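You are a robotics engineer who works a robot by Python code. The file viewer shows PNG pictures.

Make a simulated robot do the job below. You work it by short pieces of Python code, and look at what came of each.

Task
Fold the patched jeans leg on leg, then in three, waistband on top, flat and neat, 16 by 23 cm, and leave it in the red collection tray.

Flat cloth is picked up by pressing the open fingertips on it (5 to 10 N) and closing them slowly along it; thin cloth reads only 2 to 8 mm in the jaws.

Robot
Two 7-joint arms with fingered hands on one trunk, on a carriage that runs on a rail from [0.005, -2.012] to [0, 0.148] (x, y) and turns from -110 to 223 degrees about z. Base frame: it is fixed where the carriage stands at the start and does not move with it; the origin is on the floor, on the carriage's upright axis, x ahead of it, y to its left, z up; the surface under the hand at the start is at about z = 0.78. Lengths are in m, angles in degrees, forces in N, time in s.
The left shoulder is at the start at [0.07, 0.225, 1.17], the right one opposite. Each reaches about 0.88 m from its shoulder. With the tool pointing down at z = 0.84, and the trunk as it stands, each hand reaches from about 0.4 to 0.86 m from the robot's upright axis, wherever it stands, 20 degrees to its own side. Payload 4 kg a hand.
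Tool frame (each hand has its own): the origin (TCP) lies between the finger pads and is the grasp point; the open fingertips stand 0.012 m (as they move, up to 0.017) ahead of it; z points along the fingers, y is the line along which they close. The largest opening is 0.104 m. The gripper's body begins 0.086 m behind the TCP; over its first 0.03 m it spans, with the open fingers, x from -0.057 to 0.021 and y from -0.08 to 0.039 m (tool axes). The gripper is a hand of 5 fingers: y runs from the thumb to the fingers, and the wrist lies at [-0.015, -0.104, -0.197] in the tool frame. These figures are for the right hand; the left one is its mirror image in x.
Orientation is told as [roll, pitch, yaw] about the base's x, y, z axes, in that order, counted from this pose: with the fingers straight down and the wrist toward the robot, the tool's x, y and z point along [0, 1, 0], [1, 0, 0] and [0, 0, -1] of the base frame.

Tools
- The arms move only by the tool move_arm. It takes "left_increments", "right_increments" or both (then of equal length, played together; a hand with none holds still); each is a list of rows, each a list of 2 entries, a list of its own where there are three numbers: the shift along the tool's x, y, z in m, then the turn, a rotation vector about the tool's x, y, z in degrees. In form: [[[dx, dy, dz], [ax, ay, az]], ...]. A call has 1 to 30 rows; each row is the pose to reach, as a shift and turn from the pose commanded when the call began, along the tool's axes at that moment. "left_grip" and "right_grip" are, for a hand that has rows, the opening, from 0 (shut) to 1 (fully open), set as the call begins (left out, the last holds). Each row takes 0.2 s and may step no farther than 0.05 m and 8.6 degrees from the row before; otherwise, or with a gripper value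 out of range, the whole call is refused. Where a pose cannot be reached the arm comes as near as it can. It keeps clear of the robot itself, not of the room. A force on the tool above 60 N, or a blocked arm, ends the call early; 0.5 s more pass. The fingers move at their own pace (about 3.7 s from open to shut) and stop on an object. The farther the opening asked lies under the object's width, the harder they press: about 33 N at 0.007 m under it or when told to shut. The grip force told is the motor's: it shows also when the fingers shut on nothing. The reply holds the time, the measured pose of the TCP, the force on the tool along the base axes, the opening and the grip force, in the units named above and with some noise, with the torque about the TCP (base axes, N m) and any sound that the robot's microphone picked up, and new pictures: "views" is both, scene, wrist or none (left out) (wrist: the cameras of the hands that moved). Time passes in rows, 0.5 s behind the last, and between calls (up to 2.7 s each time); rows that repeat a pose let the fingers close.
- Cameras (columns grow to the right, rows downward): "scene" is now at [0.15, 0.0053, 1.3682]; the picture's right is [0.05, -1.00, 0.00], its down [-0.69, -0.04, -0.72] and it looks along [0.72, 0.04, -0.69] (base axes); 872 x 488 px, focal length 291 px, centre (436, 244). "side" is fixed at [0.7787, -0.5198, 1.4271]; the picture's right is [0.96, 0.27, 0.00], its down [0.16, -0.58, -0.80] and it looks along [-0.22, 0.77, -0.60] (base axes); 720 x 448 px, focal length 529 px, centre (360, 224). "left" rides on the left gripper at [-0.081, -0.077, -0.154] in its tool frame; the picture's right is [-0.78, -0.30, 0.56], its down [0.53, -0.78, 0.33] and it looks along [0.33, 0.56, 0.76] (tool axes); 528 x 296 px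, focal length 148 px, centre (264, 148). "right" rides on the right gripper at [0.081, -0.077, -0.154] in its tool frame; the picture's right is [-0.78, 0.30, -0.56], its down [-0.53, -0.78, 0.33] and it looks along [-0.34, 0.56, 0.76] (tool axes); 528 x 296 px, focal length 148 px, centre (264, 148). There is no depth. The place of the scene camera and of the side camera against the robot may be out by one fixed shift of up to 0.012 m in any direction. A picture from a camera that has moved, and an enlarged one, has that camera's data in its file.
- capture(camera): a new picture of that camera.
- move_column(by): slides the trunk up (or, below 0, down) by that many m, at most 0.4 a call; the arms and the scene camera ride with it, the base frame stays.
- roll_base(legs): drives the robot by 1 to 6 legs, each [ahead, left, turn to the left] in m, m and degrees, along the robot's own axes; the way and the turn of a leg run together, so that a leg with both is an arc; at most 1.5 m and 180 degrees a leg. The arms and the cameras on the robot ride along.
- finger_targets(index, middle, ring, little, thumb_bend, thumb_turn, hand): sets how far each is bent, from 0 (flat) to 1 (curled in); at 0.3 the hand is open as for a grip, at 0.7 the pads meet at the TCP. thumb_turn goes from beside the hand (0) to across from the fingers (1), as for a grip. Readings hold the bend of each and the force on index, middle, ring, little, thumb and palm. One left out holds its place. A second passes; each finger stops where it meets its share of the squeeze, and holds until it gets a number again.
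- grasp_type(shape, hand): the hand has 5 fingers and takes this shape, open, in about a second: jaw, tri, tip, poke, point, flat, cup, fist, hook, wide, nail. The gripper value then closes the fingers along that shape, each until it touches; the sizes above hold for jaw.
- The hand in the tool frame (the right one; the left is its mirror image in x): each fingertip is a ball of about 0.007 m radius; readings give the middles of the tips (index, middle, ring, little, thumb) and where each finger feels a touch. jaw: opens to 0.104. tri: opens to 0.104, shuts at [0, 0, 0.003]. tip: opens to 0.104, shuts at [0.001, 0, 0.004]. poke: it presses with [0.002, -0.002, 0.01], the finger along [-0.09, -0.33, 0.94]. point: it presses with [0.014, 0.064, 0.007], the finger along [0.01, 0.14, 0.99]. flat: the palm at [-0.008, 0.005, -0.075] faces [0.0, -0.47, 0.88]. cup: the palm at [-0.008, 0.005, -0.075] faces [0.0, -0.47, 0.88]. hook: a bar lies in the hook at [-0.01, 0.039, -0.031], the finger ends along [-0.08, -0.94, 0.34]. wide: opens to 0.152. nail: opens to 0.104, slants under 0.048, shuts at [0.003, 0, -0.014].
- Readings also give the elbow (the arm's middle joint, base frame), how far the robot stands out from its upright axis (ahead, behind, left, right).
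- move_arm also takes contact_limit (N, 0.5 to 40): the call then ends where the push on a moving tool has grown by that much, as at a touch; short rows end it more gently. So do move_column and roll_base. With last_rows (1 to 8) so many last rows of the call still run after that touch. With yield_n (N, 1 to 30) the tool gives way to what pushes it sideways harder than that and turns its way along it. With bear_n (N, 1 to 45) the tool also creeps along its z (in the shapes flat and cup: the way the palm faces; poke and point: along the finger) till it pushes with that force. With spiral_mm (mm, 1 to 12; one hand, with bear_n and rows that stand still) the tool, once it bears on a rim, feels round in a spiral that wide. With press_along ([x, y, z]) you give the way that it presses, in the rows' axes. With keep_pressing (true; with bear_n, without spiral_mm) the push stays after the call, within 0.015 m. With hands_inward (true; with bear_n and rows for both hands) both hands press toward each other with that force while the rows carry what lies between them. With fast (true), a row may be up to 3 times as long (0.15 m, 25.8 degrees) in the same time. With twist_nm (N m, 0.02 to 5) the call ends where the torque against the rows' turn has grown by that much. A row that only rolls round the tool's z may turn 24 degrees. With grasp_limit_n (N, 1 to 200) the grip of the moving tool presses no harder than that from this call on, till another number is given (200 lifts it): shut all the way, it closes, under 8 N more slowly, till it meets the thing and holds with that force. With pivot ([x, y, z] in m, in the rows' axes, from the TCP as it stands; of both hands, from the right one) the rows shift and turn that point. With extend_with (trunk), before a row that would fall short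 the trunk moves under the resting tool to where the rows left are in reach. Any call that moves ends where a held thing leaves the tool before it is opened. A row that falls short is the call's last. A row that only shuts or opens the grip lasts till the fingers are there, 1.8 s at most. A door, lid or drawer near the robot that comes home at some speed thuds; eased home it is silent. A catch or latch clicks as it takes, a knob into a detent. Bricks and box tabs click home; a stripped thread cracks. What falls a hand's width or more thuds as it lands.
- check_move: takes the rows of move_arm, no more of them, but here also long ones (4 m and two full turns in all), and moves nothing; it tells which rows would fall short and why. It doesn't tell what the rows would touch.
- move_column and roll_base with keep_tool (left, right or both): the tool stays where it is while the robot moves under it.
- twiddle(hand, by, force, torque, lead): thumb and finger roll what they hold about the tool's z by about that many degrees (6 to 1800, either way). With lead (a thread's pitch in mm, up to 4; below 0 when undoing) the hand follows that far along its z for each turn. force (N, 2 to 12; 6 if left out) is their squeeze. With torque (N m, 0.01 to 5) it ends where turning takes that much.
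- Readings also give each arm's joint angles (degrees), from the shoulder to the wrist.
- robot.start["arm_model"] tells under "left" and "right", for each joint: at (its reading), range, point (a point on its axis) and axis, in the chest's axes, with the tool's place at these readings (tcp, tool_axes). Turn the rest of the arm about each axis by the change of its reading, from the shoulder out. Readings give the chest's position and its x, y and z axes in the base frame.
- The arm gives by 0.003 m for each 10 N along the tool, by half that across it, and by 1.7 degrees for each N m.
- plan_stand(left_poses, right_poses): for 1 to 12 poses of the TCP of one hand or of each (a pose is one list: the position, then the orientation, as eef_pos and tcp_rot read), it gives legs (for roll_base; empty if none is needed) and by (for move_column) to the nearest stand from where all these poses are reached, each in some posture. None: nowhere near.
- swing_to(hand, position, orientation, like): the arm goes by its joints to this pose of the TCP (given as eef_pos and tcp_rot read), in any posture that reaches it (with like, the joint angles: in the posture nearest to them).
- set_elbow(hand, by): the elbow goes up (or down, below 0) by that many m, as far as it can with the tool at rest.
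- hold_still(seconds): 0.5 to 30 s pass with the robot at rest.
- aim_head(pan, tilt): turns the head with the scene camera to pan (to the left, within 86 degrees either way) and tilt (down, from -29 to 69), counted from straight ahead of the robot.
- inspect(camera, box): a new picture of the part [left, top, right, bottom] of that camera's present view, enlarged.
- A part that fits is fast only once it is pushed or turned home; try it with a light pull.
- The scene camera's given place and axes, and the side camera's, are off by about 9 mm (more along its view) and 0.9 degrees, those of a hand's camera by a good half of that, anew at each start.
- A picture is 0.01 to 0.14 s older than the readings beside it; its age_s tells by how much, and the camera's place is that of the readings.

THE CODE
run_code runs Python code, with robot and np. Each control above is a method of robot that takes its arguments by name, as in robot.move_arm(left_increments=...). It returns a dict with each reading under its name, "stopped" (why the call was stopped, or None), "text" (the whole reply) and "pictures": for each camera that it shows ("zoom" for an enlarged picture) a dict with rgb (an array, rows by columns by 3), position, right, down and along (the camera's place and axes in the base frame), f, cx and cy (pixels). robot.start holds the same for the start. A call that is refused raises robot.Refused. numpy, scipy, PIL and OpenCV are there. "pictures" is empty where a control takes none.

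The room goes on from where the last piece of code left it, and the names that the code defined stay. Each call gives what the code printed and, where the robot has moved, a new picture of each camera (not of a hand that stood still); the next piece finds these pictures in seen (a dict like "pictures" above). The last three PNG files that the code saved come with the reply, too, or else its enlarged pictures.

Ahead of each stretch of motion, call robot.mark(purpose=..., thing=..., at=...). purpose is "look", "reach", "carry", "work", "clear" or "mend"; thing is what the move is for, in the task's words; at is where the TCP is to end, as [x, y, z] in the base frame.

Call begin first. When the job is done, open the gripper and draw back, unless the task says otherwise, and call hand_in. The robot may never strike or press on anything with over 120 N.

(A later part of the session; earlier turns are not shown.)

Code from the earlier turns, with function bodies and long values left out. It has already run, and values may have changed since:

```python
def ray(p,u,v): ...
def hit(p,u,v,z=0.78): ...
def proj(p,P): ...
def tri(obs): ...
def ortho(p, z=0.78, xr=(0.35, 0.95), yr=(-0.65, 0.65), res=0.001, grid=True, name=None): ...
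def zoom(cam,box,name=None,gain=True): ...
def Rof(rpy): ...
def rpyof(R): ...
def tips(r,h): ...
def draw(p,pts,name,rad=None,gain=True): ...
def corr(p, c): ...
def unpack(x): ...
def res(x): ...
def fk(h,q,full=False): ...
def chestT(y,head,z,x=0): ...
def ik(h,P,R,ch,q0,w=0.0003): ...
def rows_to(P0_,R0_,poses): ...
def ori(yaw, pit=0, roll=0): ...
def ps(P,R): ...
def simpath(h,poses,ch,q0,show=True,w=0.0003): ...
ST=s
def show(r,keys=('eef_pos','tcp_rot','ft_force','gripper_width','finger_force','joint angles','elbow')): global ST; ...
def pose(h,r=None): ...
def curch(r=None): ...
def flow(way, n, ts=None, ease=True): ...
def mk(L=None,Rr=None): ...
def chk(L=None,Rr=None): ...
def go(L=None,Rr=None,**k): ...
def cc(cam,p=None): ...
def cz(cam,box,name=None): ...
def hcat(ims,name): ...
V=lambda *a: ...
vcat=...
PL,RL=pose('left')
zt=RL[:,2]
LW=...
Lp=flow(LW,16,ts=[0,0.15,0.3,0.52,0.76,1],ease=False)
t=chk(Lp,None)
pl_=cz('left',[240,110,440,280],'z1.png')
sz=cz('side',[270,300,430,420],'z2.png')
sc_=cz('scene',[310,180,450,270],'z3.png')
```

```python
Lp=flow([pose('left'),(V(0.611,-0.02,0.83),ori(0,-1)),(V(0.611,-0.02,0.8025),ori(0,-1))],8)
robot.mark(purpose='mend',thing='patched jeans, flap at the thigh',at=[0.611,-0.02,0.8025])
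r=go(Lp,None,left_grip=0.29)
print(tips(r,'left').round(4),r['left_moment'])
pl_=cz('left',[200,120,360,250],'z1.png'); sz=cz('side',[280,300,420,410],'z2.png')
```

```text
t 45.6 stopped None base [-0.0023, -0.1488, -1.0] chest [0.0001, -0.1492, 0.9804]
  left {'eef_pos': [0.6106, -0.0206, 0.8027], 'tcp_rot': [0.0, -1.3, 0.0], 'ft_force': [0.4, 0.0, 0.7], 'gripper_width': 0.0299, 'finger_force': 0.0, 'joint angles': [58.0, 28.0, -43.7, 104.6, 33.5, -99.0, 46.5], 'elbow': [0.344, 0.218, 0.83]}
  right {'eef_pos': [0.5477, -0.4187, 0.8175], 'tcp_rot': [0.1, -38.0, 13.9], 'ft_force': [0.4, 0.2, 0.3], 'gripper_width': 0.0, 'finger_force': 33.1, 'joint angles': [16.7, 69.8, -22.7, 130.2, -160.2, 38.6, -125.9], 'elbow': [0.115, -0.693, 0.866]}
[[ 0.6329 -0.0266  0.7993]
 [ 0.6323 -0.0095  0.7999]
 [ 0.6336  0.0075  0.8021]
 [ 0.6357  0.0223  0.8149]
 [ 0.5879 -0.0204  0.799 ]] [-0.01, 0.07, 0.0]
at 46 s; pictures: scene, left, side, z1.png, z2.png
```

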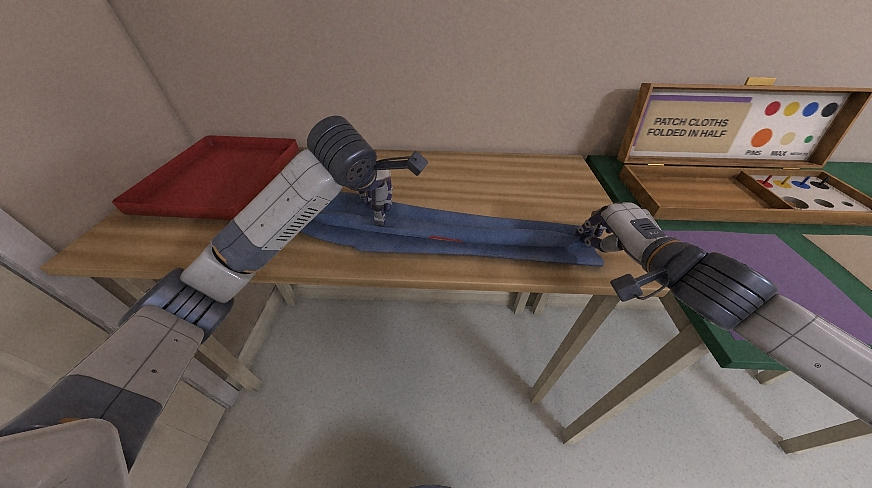

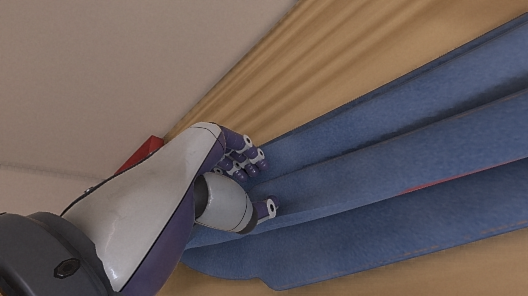

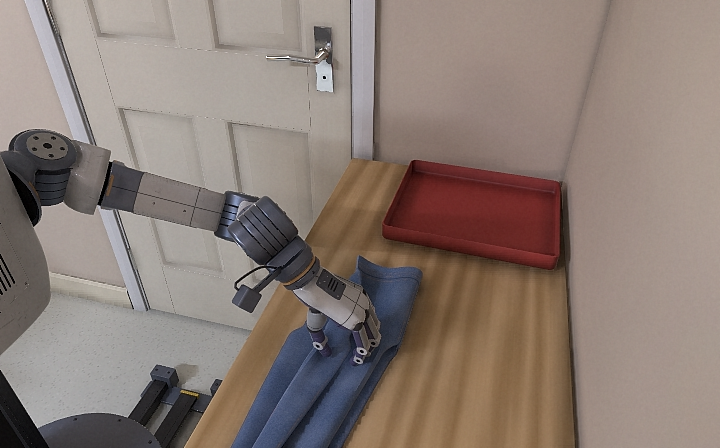

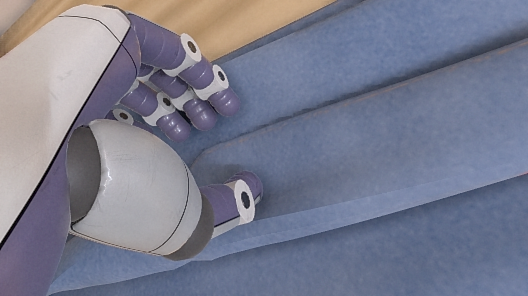

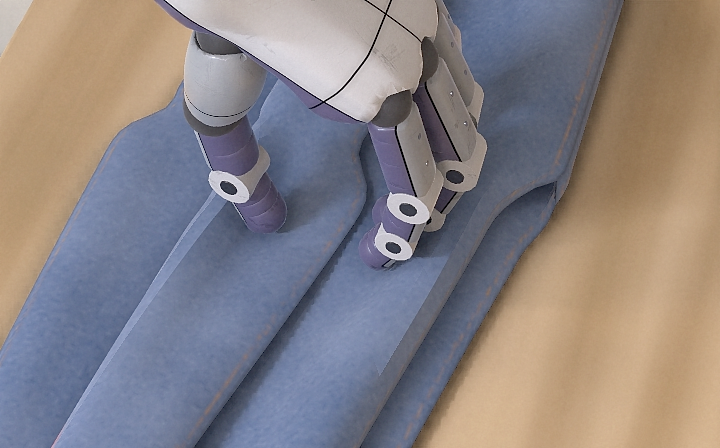

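```python
PL,RL=pose('left')
Lp=[(PL+V(-0.0028*min(i+1,5),0,[-0.0018,-0.0025,-0.003,-0.003,-0.003,-0.003,-0.003][i]),ori(0,2)) for i in range(7)]
robot.mark(purpose='mend',thing='patched jeans, flap at the thigh',at=list(Lp[-1][0]))
r=go(Lp,None,left_grip=0)
print(tips(r,'left').round(4),r['left_moment'],r['left_fingertips'])
pl_=cz('left',[200,120,360,250],'z1.png'); sz=cz('side',[270,300,410,410],'z2.png')
```

```text
t 47.5 stopped None base [-0.0023, -0.1488, -1.0] chest [0.0001, -0.1494, 0.9814]
  left {'eef_pos': [0.5968, -0.0207, 0.8011], 'tcp_rot': [-0.2, 1.9, 0.1], 'ft_force': [1.1, -0.7, 3.8], 'gripper_width': 0.0, 'finger_force': 33.4, 'joint angles': [58.3, 28.3, -43.7, 105.2, 36.5, -101.6, 47.4], 'elbow': [0.344, 0.219, 0.833]}
  right {'eef_pos': [0.5476, -0.4188, 0.8174], 'tcp_rot': [0.1, -38.0, 13.9], 'ft_force': [0.3, 0.6, 0.4], 'gripper_width': 0.0, 'finger_force': 32.9, 'joint angles': [16.5, 69.7, -22.7, 130.1, -160.5, 38.5, -125.8], 'elbow': [0.115, -0.692, 0.867]}
[[ 0.601  -0.0265  0.797 ]
 [ 0.6002 -0.01    0.7959]
 [ 0.5964  0.0073  0.8009]
 [ 0.5987  0.0225  0.8132]
 [ 0.5872 -0.0204  0.7956]] [-0.04, 0.05, -0.02] [[-0.0058, 0.0043, 0.004], [0.0107, 0.0036, 0.005], [0.028, -0.0003, 0.0001], [0.0432, 0.0016, -0.0123], [0.0003, -0.0094, 0.0058]]
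at 48 s; pictures: scene, left, side, z1.png, z2.png
```

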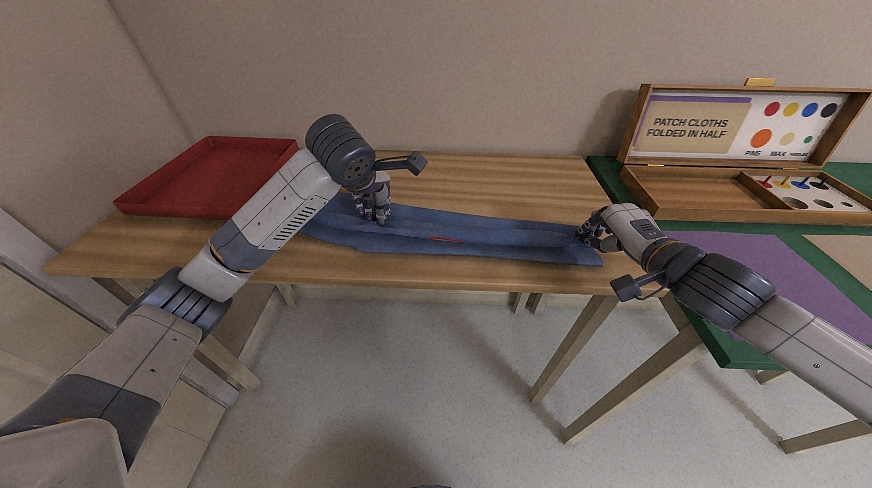

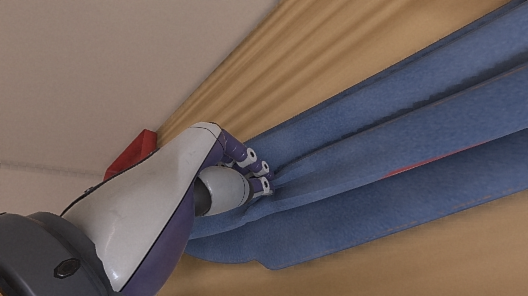

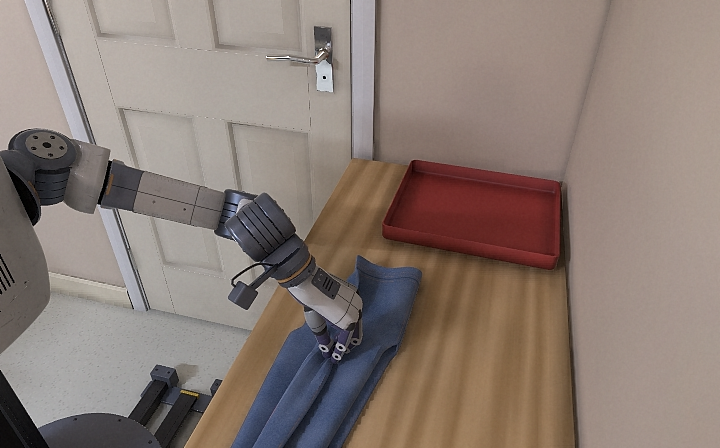

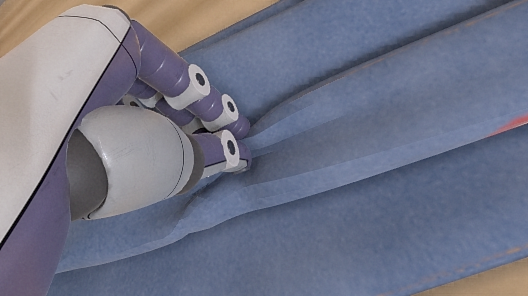

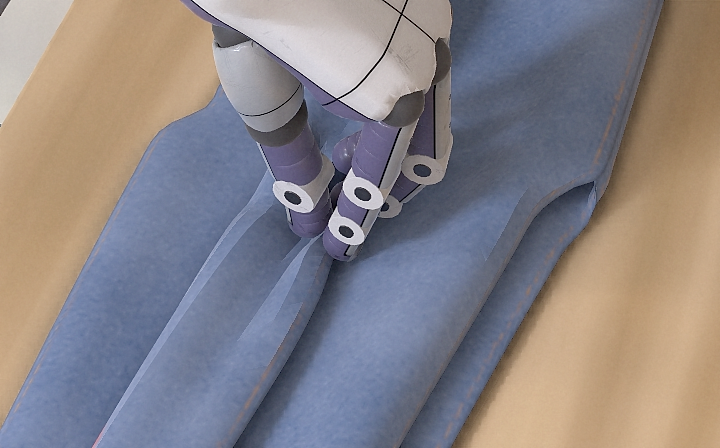

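```python
LW=[pose('left'),(V(0.602,-0.0205,0.845),ori(0,-6)),(V(0.625,-0.0205,0.895),ori(0,-15)),(V(0.668,-0.0205,0.932),ori(0,-22))]
RW=[pose('right'),(V(0.560,-0.419,0.84),ori(11,-35)),(V(0.588,-0.4195,0.868),ori(7,-31)),(V(0.632,-0.419,0.890),ori(3,-27))]
ts=[0,.33,.66,1]
Lp=flow(LW,12,ts=ts);Rp=flow(RW,12,ts=ts)
t=chk(Lp,Rp)
if 'every row is in reach' in t:
    robot.mark(purpose='mend',thing='patched jeans, fold leg on leg',at=[0.668,-0.02,0.932])
    r=go(Lp,Rp); print(r['left_fingertips'])
    ps_=cz('scene',[240,100,640,300],'z1.png'); p3=cz('side',[220,230,560,448],'z2.png')
```

```text
every row is in reach
left fingertips at the last pose, as now bent (base frame): [[0.678, -0.027, 0.928], [0.674, -0.009, 0.927], [0.669, 0.008, 0.929], [0.666, 0.023, 0.942], [0.664, -0.021, 0.924]]
right fingertips at the last pose, as now bent (base frame): [[0.64, -0.412, 0.888], [0.636, -0.43, 0.886], [0.634, -0.448, 0.889], [0.63, -0.462, 0.901], [0.627, -0.418, 0.883]]
t 50.8 stopped None base [-0.0023, -0.1488, -1.0] chest [0.0003, -0.1493, 0.9814]
  left {'eef_pos': [0.6682, -0.0205, 0.9295], 'tcp_rot': [0.2, -21.4, -0.1], 'ft_force': [0.0, -1.6, -0.9], 'gripper_width': 0.0, 'finger_force': 33.2, 'joint angles': [67.8, 26.8, -42.6, 102.9, 25.4, -91.8, 43.9], 'elbow': [0.368, 0.211, 0.878]}
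  right {'eef_pos': [0.6322, -0.4188, 0.8893], 'tcp_rot': [0.1, -27.0, 3.0], 'ft_force': [0.3, 1.3, 0.2], 'gripper_width': 0.0, 'finger_force': 32.9, 'joint angles': [52.7, 51.3, -34.9, 114.4, -144.6, 70.7, -139.9], 'elbow': [0.249, -0.636, 0.86]}
[[-0.0077, 0.0079, 0.0058], [0.0107, 0.0055, 0.0053], [0.0281, -0.0002, 0.0002], [0.0432, 0.0016, -0.0123], [-0.0002, -0.0044, 0.0035]]
at 52 s; pictures: scene, right, left, side, z1.png, z2.png
```

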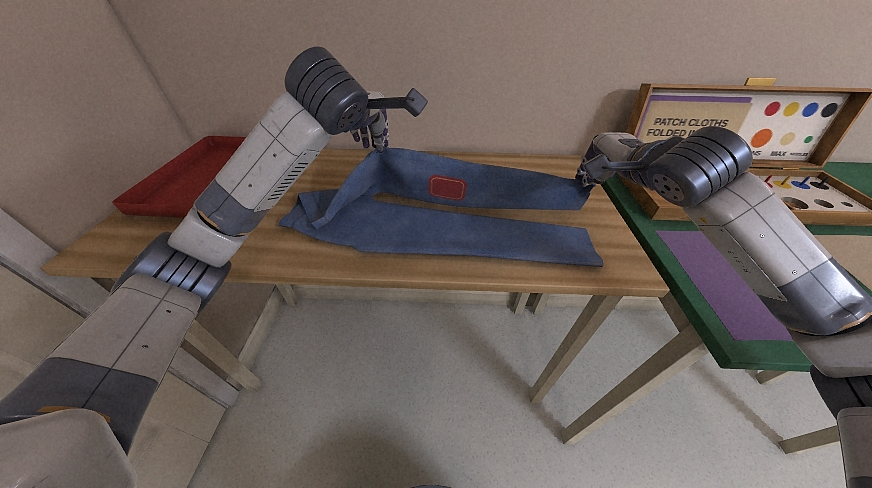

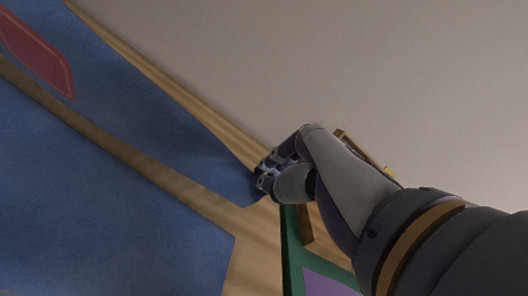

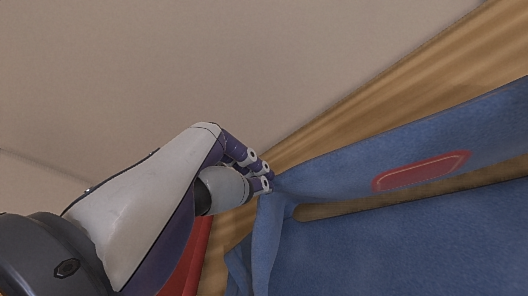

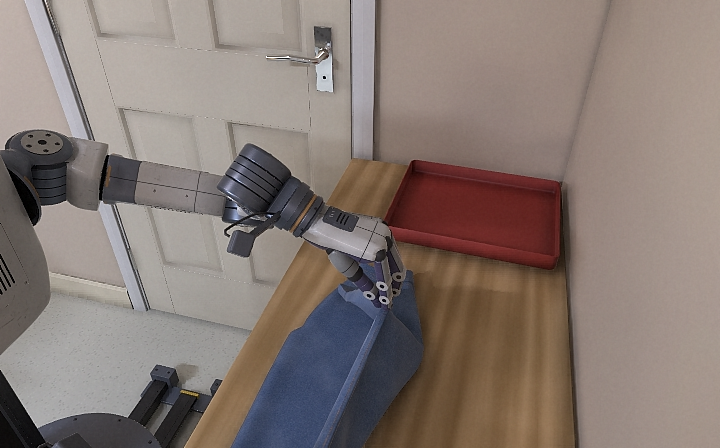

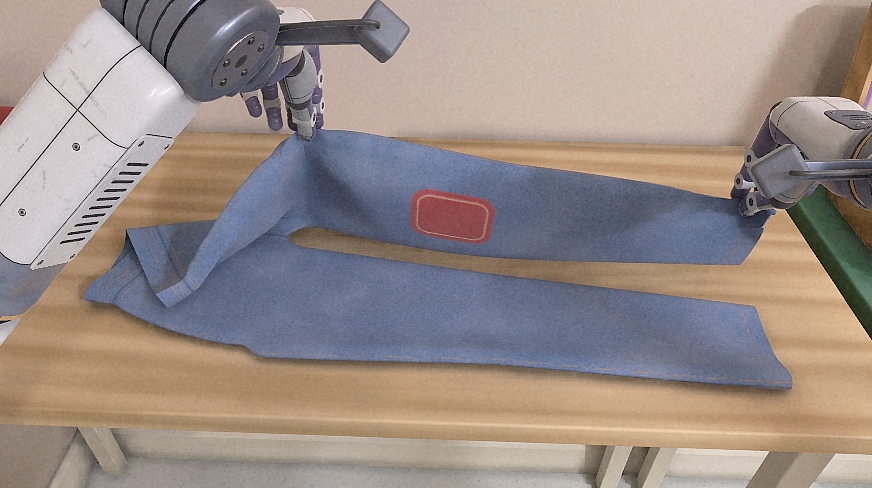

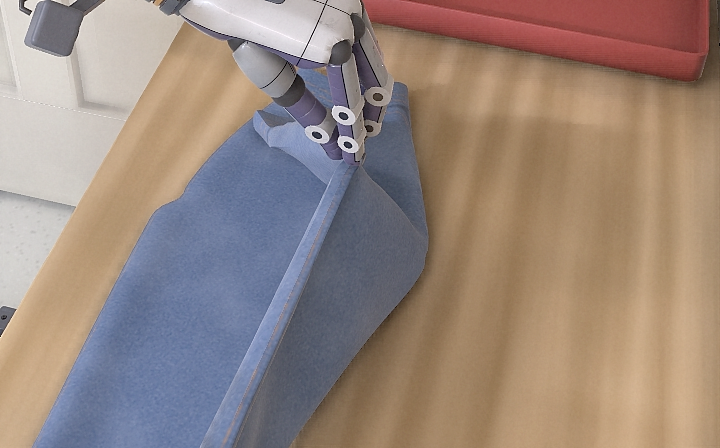

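```python
LW=[pose('left'),(V(0.618,-0.0205,0.911),ori(0,-28)),(V(0.578,-0.02,0.873),ori(0,-34)),(V(0.554,-0.02,0.828),ori(0,-38))]
RW=[pose('right'),(V(0.604,-0.419,0.868),ori(4,-31)),(V(0.575,-0.4195,0.848),ori(5,-35)),(V(0.555,-0.42,0.824),ori(5,-38))]
ts=[0,.33,.66,1]
Lp=flow(LW,13,ts=ts);Rp=flow(RW,13,ts=ts)
t=chk(Lp,Rp)
def look(name='o1.png',z=0.795,xr=(0.44,0.78),yr=(-0.55,0.3)):
    global ps_,p3
    ps_=cz('scene',[240,100,640,300],'z1.png'); p3=cz('side',[220,230,560,448],'z2.png')
    vcat([ortho(ps_,z=z,xr=xr,yr=yr,res=0.0007),ortho(p3,z=z,xr=xr,yr=yr,res=0.0007)],name)
if 'every row is in reach' in t:
    robot.mark(purpose='work',thing='patched jeans, fold leg on leg',at=[0.554,-0.02,0.828])
    r=go(Lp,Rp); look()
```

```text
every row is in reach
left fingertips at the last pose, as now bent (base frame): [[0.565, -0.027, 0.828], [0.562, -0.009, 0.827], [0.555, 0.008, 0.827], [0.549, 0.023, 0.838], [0.554, -0.021, 0.822]]
right fingertips at the last pose, as now bent (base frame): [[0.563, -0.413, 0.825], [0.559, -0.431, 0.822], [0.557, -0.449, 0.824], [0.552, -0.463, 0.834], [0.551, -0.419, 0.818]]
t 55.1 stopped None base [-0.0024, -0.1488, -1.0] chest [0.0003, -0.1492, 0.9805]
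  left {'eef_pos': [0.5547, -0.02, 0.8277], 'tcp_rot': [0.1, -37.9, -0.2], 'ft_force': [0.6, -0.6, 0.0], 'gripper_width': 0.0, 'finger_force': 33.0, 'joint angles': [43.1, 40.1, -52.2, 134.1, -5.1, -85.4, 62.5], 'elbow': [0.271, 0.278, 0.791]}
  right {'eef_pos': [0.5549, -0.4205, 0.8247], 'tcp_rot': [-0.3, -37.8, 5.0], 'ft_force': [0.6, 1.3, 0.3], 'gripper_width': 0.0, 'finger_force': 33.2, 'joint angles': [15.1, 53.7, -14.5, 132.4, -163.9, 56.6, -135.5], 'elbow': [0.134, -0.647, 0.787]}
at 55 s; pictures: scene, right, left, side, z1.png, z2.png, o1.png
```

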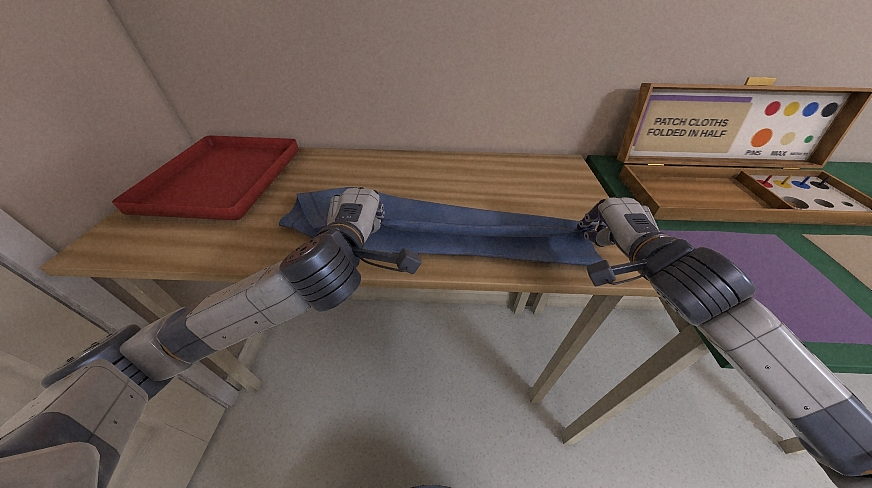

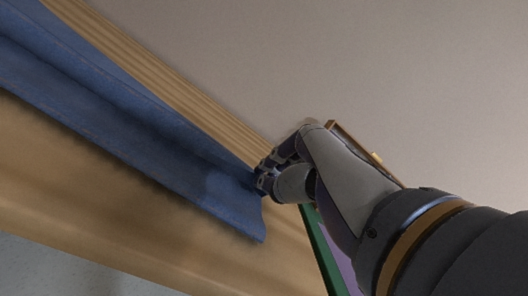

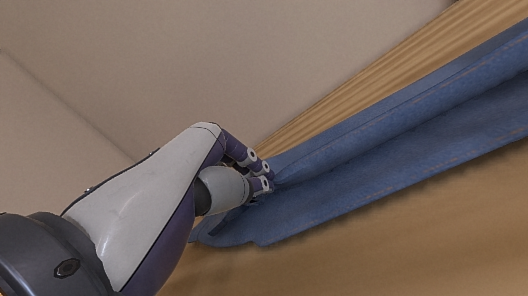

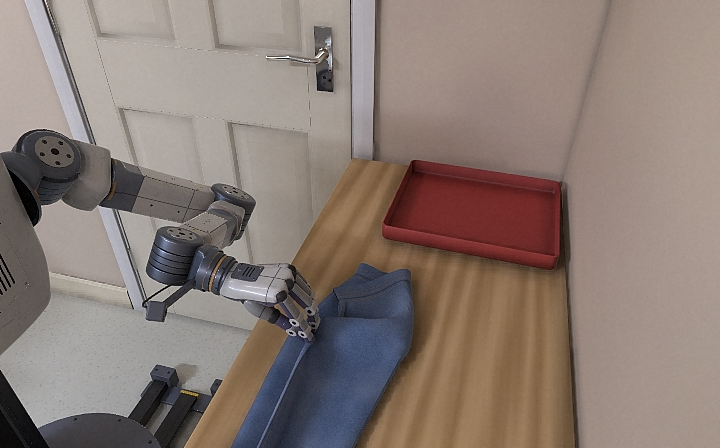

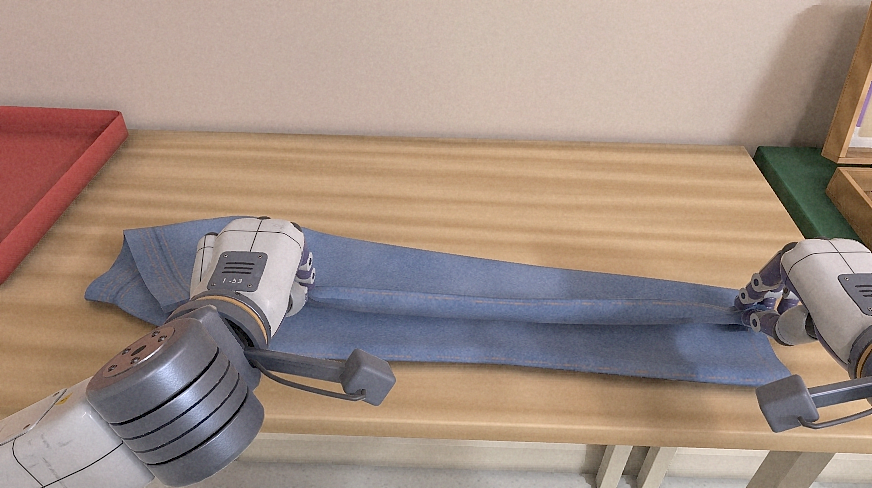

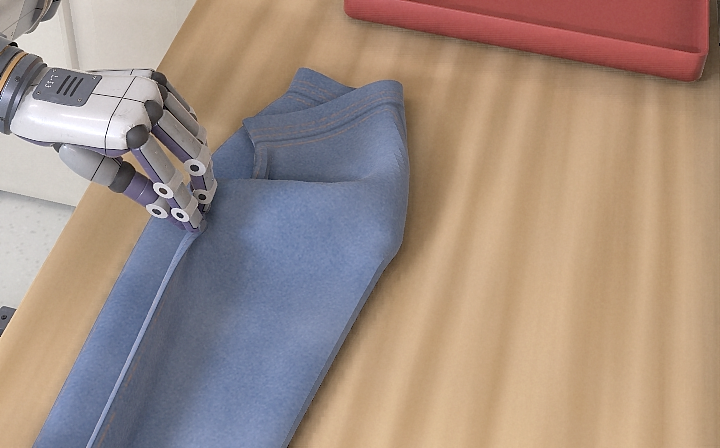

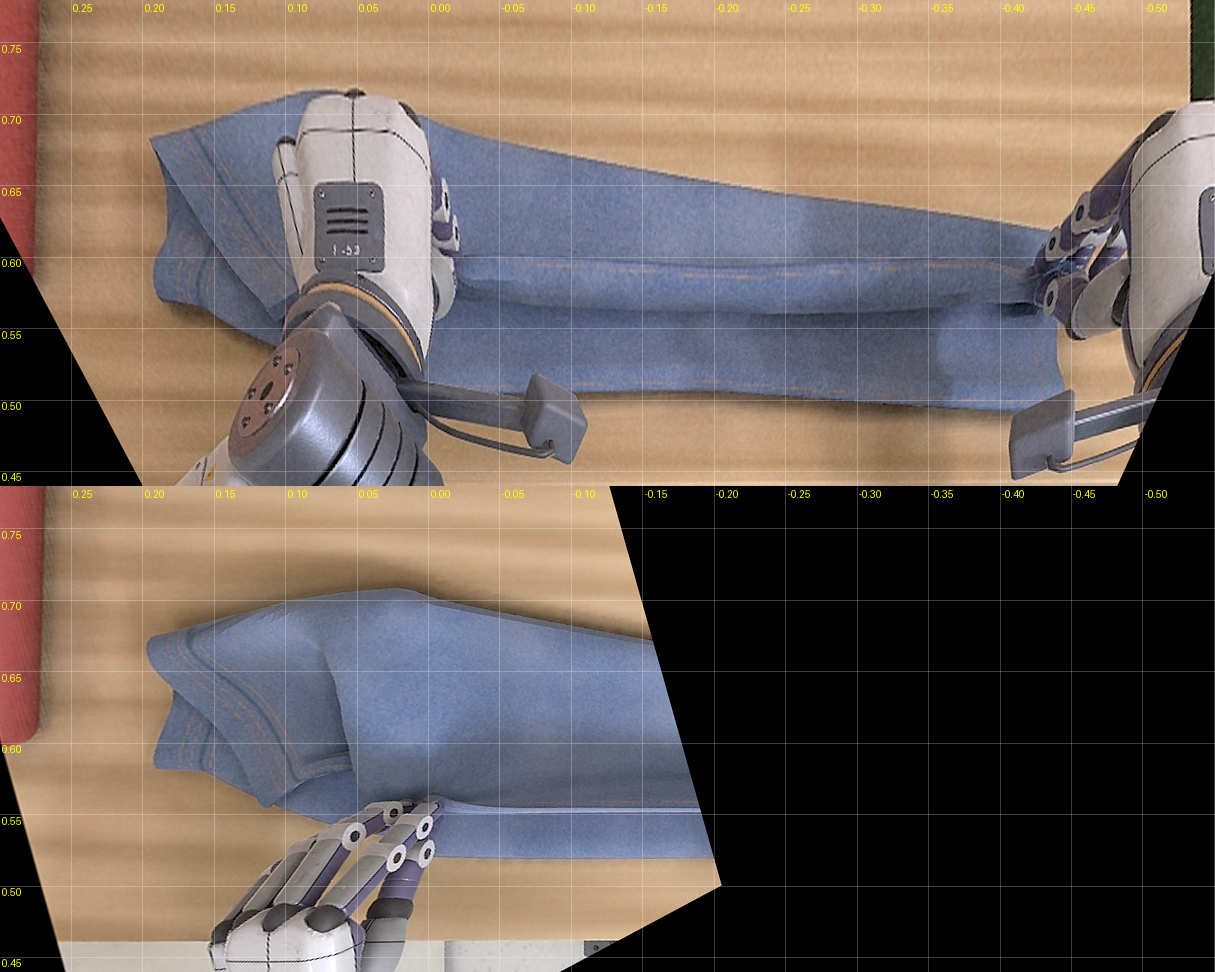

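```python
Lp=flow([pose('left'),(V(0.538,-0.02,0.818),ori(0,-38))],4);Rp=flow([pose('right'),(V(0.544,-0.42,0.818),ori(5,-38))],4)
t=chk(Lp,Rp)
if 'every row is in reach' in t:
    robot.mark(purpose='work',thing='patched jeans, fold leg on leg',at=[0.538,-0.02,0.818])
    r=go(Lp,Rp); look()
```

```text
every row is in reach
left fingertips at the last pose, as now bent (base frame): [[0.548, -0.027, 0.818], [0.545, -0.009, 0.817], [0.539, 0.008, 0.817], [0.532, 0.023, 0.829], [0.537, -0.021, 0.812]]
right fingertips at the last pose, as now bent (base frame): [[0.552, -0.412, 0.818], [0.548, -0.431, 0.815], [0.546, -0.448, 0.817], [0.541, -0.463, 0.828], [0.54, -0.418, 0.811]]
t 56.4 stopped None base [-0.0023, -0.1488, -1.0] chest [0.0004, -0.1493, 0.9811]
  left {'eef_pos': [0.5383, -0.0203, 0.8186], 'tcp_rot': [0.1, -38.5, -0.3], 'ft_force': [0.9, -0.6, 0.1], 'gripper_width': 0.0, 'finger_force': 33.3, 'joint angles': [40.6, 41.0, -53.5, 136.7, -8.4, -86.1, 63.9], 'elbow': [0.26, 0.283, 0.786]}
  right {'eef_pos': [0.5441, -0.42, 0.8175], 'tcp_rot': [0.4, -37.8, 4.6], 'ft_force': [0.5, 0.5, 0.2], 'gripper_width': 0.0, 'finger_force': 32.9, 'joint angles': [10.0, 49.7, -9.5, 134.0, -163.8, 56.9, -139.7], 'elbow': [0.12, -0.634, 0.766]}
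at 58 s; pictures: scene, right, left, side, z1.png, z2.png, o1.png
```

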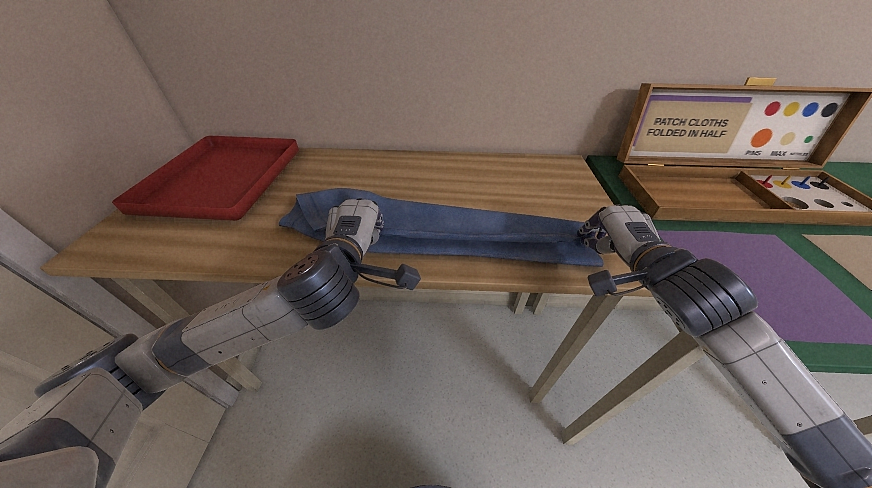

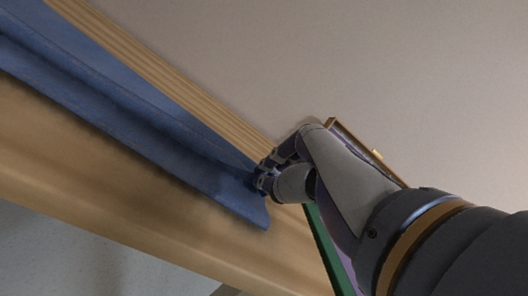

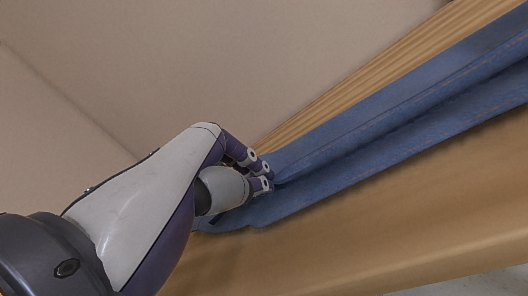

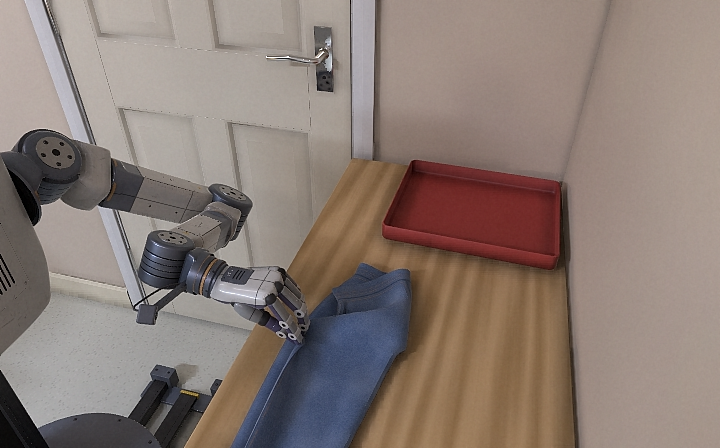

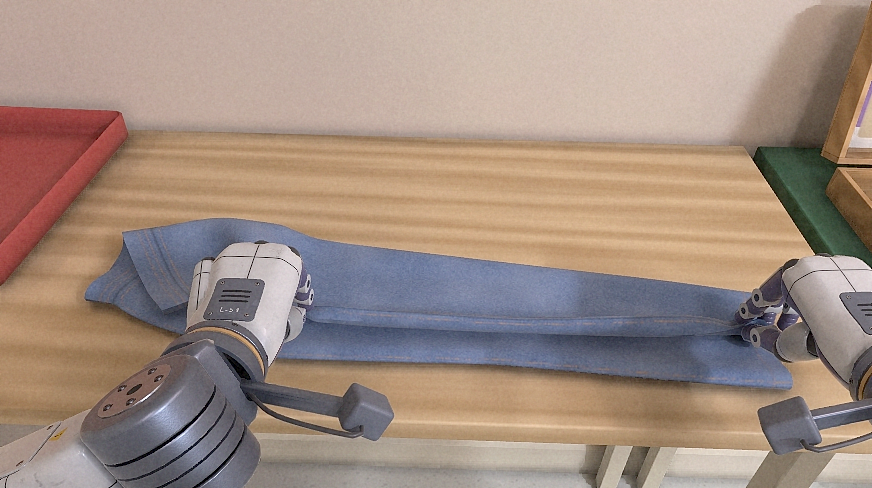

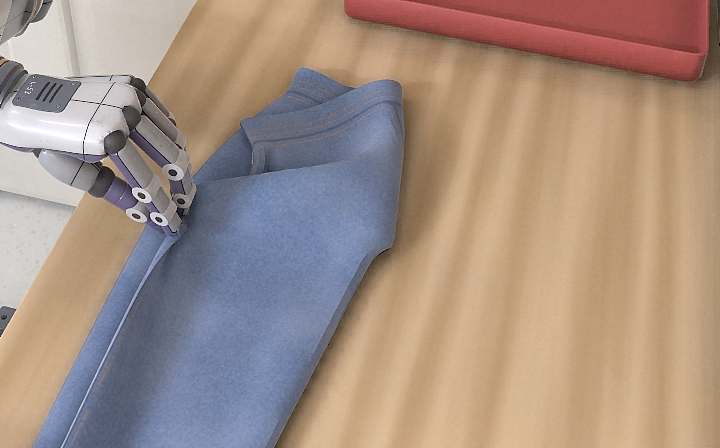

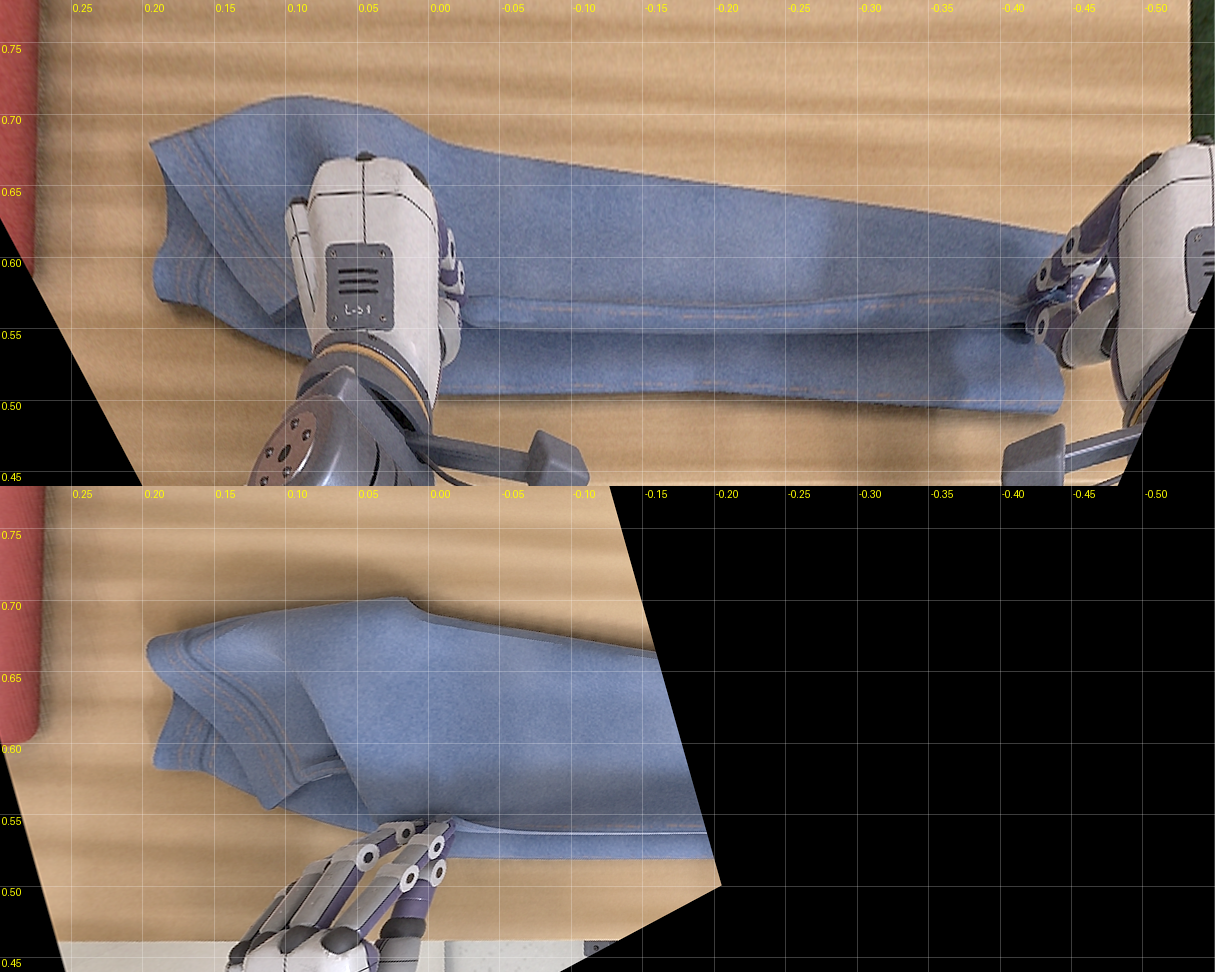

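```python
ch=curch(); qR=ST['right_joint angles']; qL=ST['left_joint angles']
pr=[(V(0.50,-0.42,0.86),ori(10,-33)),(V(0.52,-0.43,0.88),ori(30,-20)),(V(0.54,-0.44,0.87),ori(60,-10)),(V(0.56,-0.44,0.85),ori(88,-3)),(V(0.56,-0.44,0.793),ori(88,-3)),(V(0.565,-0.39,0.90),ori(88,0)),(V(0.575,-0.25,0.97),ori(88,10)),(V(0.585,-0.12,0.90),ori(88,20)),(V(0.59,-0.06,0.82),ori(88,30))]
a=simpath('right',pr,ch,qR)
print()
pl=[(V(0.50,-0.02,0.86),ori(0,-33)),(V(0.55,0.05,0.88),ori(-25,-15)),(V(0.58,0.10,0.80),ori(-52,-2)),(V(0.60,0.18,0.81),ori(-90,-2)),(V(0.64,0.18,0.793),ori(-90,-2)),(V(0.635,-0.02,0.98),ori(-90,10)),(V(0.62,-0.21,0.84),ori(-90,30))]
b=simpath('left',pl,ch,qL)
```

```text
r [ 0.5  -0.42  0.86] [  10.   60.   -1.  141. -145.   62. -141.] 0.0 0.0 elbow [ 0.11 -0.67  0.82] wr [ 0.31 -0.47  0.97]
r [ 0.52 -0.43  0.88] [  36.   70.  -17.  122. -103.   59. -170.] 0.0 0.0 elbow [ 0.15 -0.69  0.89] wr [ 0.38 -0.53  1.03]
r [ 0.54 -0.44  0.87] [ 144.   65. -145.  120.  -94.   29. -170.] 0.0356 23.0 elbow [ 0.16 -0.68  1.09] wr [ 0.41 -0.49  1.03]
r [ 0.56 -0.44  0.85] [ 136.   56. -145.  121. -111.   24. -170.] 0.068 40.8 elbow [ 0.21 -0.65  1.11] wr [ 0.42 -0.45  0.99]
r [ 0.56  -0.44   0.793] [ 128.   57. -145.  118. -118.   19. -170.] 0.0628 37.8 elbow [ 0.23 -0.66  1.09] wr [ 0.43 -0.46  0.94]
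r [ 0.565 -0.39   0.9  ] [ 143.   48. -145.  121. -101.   24. -170.] 0.0621 39.5 elbow [ 0.22 -0.62  1.16] wr [ 0.42 -0.41  1.04]
r [ 0.575 -0.25   0.97 ] [  99.   33.  -69.  100.  -90.   86. -170.] 0.0602 32.4 elbow [ 0.36 -0.55  1.03] wr [ 0.47 -0.28  1.17]
r [ 0.585 -0.12   0.9  ] [ 108.   15.  -93.   91.  -90.   70. -170.] 0.0449 27.3 elbow [ 0.38 -0.45  1.08] wr [ 0.49 -0.15  1.1 ]
r [ 0.59 -0.06  0.82] [ 107.    1. -105.   81.  -90.   65. -170.] 0.0423 26.2 elbow [ 0.39 -0.37  1.08] wr [ 0.49 -0.07  1.02]

l [ 0.5  -0.02  0.86] [  36.   25.  -36.  142.   -3. -102.   43.] 0.0066 1.1 elbow [0.27 0.21 0.74] wr [ 0.31 -0.01  0.97]
l [0.55 0.05 0.88] [ 42.  31.  -9. 122.  48. -98.  12.] 0.0 0.0 elbow [0.29 0.25 0.78] wr [0.42 0.13 1.04]
l [0.58 0.1  0.8 ] [ 43.  33.  -9.  97.  65. -99. -25.] 0.0 0.0 elbow [0.29 0.25 0.78] wr [0.52 0.2  0.99]
l [0.6  0.18 0.81] [  61.   37.  -19.   63.   82. -113.  -72.] 0.0 0.0 elbow [0.33 0.27 0.86] wr [0.62 0.29 1.  ]
l [0.64  0.18  0.793] [  68.   32.  -23.   48.   78. -110.  -81.] 0.0 0.0 elbow [0.35 0.25 0.89] wr [0.66 0.29 0.99]
l [ 0.635 -0.02   0.98 ] [  92.   15.  -41.   50.   81. -113.  -51.] 0.0 0.0 elbow [0.41 0.14 1.01] wr [0.65 0.05 1.19]
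l [ 0.62 -0.21  0.84] [  88.  -11.  -58.   37.   67. -102.  -44.] 0.0 0.0 elbow [ 0.4  -0.01  0.98] wr [ 0.64 -0.22  1.06]
at 58 s; pictures: none, as the robot has not moved
```

```python
PL,RL=pose('left');PR,RR=pose('right')
LW=[(PL,RL),(PL+V(-0.002,0,0.007),RL),(PL+V(-0.010,0,0.011),RL),(PL+V(-0.045,0.008,0.032),ori(-4,-34)),(V(0.51,0.04,0.885),ori(-18,-22)),(V(0.55,0.11,0.895),ori(-40,-8))]
RW=[(PR,RR),(PR+V(-0.002,0,0.007),RR),(PR+V(-0.010,0,0.011),RR),(PR+V(-0.045,-0.004,0.034),ori(5,-34)),(V(0.485,-0.43,0.89),ori(3,-22)),(V(0.48,-0.44,0.93),ori(0,-10))]
ts=[0,0.15,0.3,0.52,0.76,1]
Lp=flow(LW,16,ts=ts,ease=False);Rp=flow(RW,16,ts=ts,ease=False)
t=chk(Lp,Rp)
if 'every row is in reach' in t:
    robot.mark(purpose='clear',thing='patched jeans',at=[0.55,0.11,0.895])
    r=go(Lp,Rp,left_grip=0.3,right_grip=0.3); look()
```

```text
left hand would fall short: row 8, 9 (row 8: joint 4 at its end (1 is at the shoulder); short by 0.013 m and 2.0 degrees; another posture of the arm reaches the last pose; with extend_with the robot looks for a place from which the rows are in reach)
left fingertips at the last pose, as now bent (base frame): [[0.552, 0.1, 0.889], [0.561, 0.116, 0.89], [0.567, 0.132, 0.893], [0.577, 0.144, 0.906], [0.546, 0.112, 0.889]]
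right fingertips at the last pose, as now bent (base frame): [[0.487, -0.433, 0.926], [0.481, -0.451, 0.926], [0.48, -0.468, 0.93], [0.478, -0.482, 0.942], [0.473, -0.438, 0.926]]
at 58 s; pictures: scene, side
```

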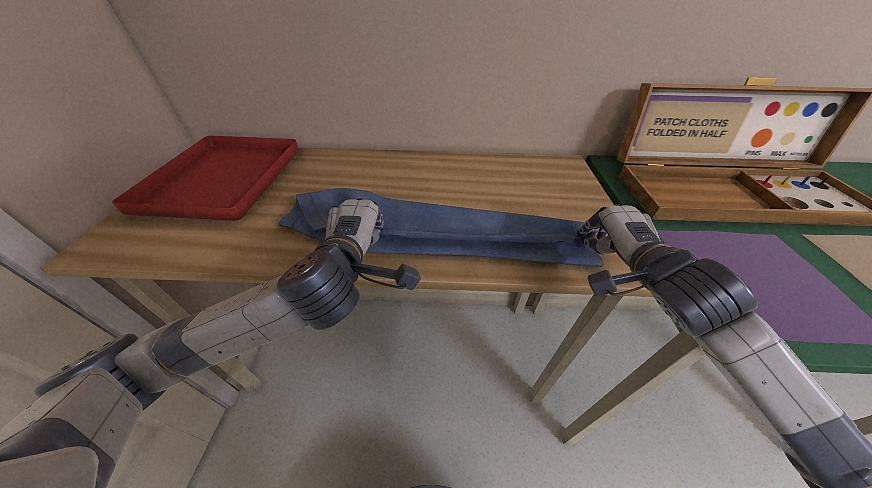

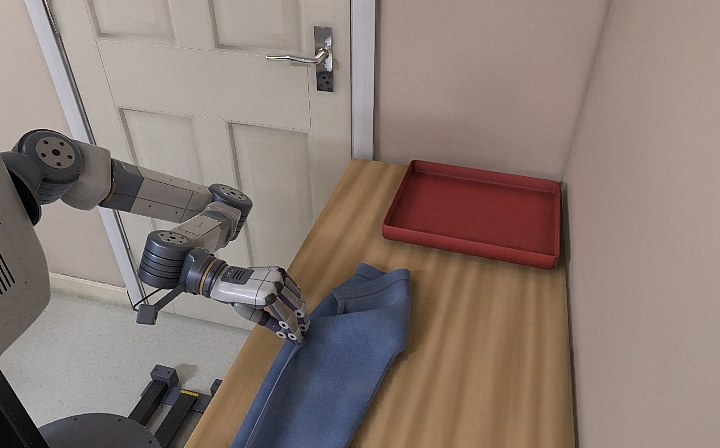

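```python
LW=[(PL,RL),(PL+V(-0.002,0,0.007),RL),(PL+V(-0.010,0,0.011),ori(0,-35)),(PL+V(-0.040,0.006,0.034),ori(-5,-21)),(V(0.515,0.04,0.885),ori(-18,-12)),(V(0.55,0.11,0.895),ori(-40,-6))]
Lp=flow(LW,16,ts=ts,ease=False)
t=chk(Lp,Rp)
if 'every row is in reach' in t:
    robot.mark(purpose='clear',thing='patched jeans',at=[0.55,0.11,0.895])
    r=go(Lp,Rp,left_grip=0.3,right_grip=0.3); look()
```

```text
every row is in reach
left fingertips at the last pose, as now bent (base frame): [[0.551, 0.1, 0.889], [0.561, 0.116, 0.889], [0.567, 0.132, 0.893], [0.577, 0.143, 0.906], [0.546, 0.112, 0.889]]
right fingertips at the last pose, as now bent (base frame): [[0.487, -0.433, 0.926], [0.481, -0.451, 0.926], [0.48, -0.468, 0.93], [0.478, -0.482, 0.942], [0.473, -0.438, 0.926]]
t 61.3 stopped None base [-0.0023, -0.1488, -1.0] chest [0.0003, -0.1495, 0.9811]
  left {'eef_pos': [0.5495, 0.1105, 0.8941], 'tcp_rot': [-0.2, -6.3, -39.7], 'ft_force': [0.2, 0.4, -0.4], 'gripper_width': 0.0311, 'finger_force': 0.0, 'joint angles': [54.4, 53.8, -22.9, 107.8, 79.5, -86.8, -0.8], 'elbow': [0.257, 0.342, 0.876]}
  right {'eef_pos': [0.4795, -0.4402, 0.9302], 'tcp_rot': [-0.3, -10.4, 0.2], 'ft_force': [0.6, -0.4, 0.2], 'gripper_width': 0.0322, 'finger_force': 0.1, 'joint angles': [54.8, 57.0, -18.7, 130.8, -120.8, 103.7, -136.3], 'elbow': [0.229, -0.66, 0.887]}
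at 61 s; pictures: scene, right, left, side, z1.png, z2.png, o1.png
```

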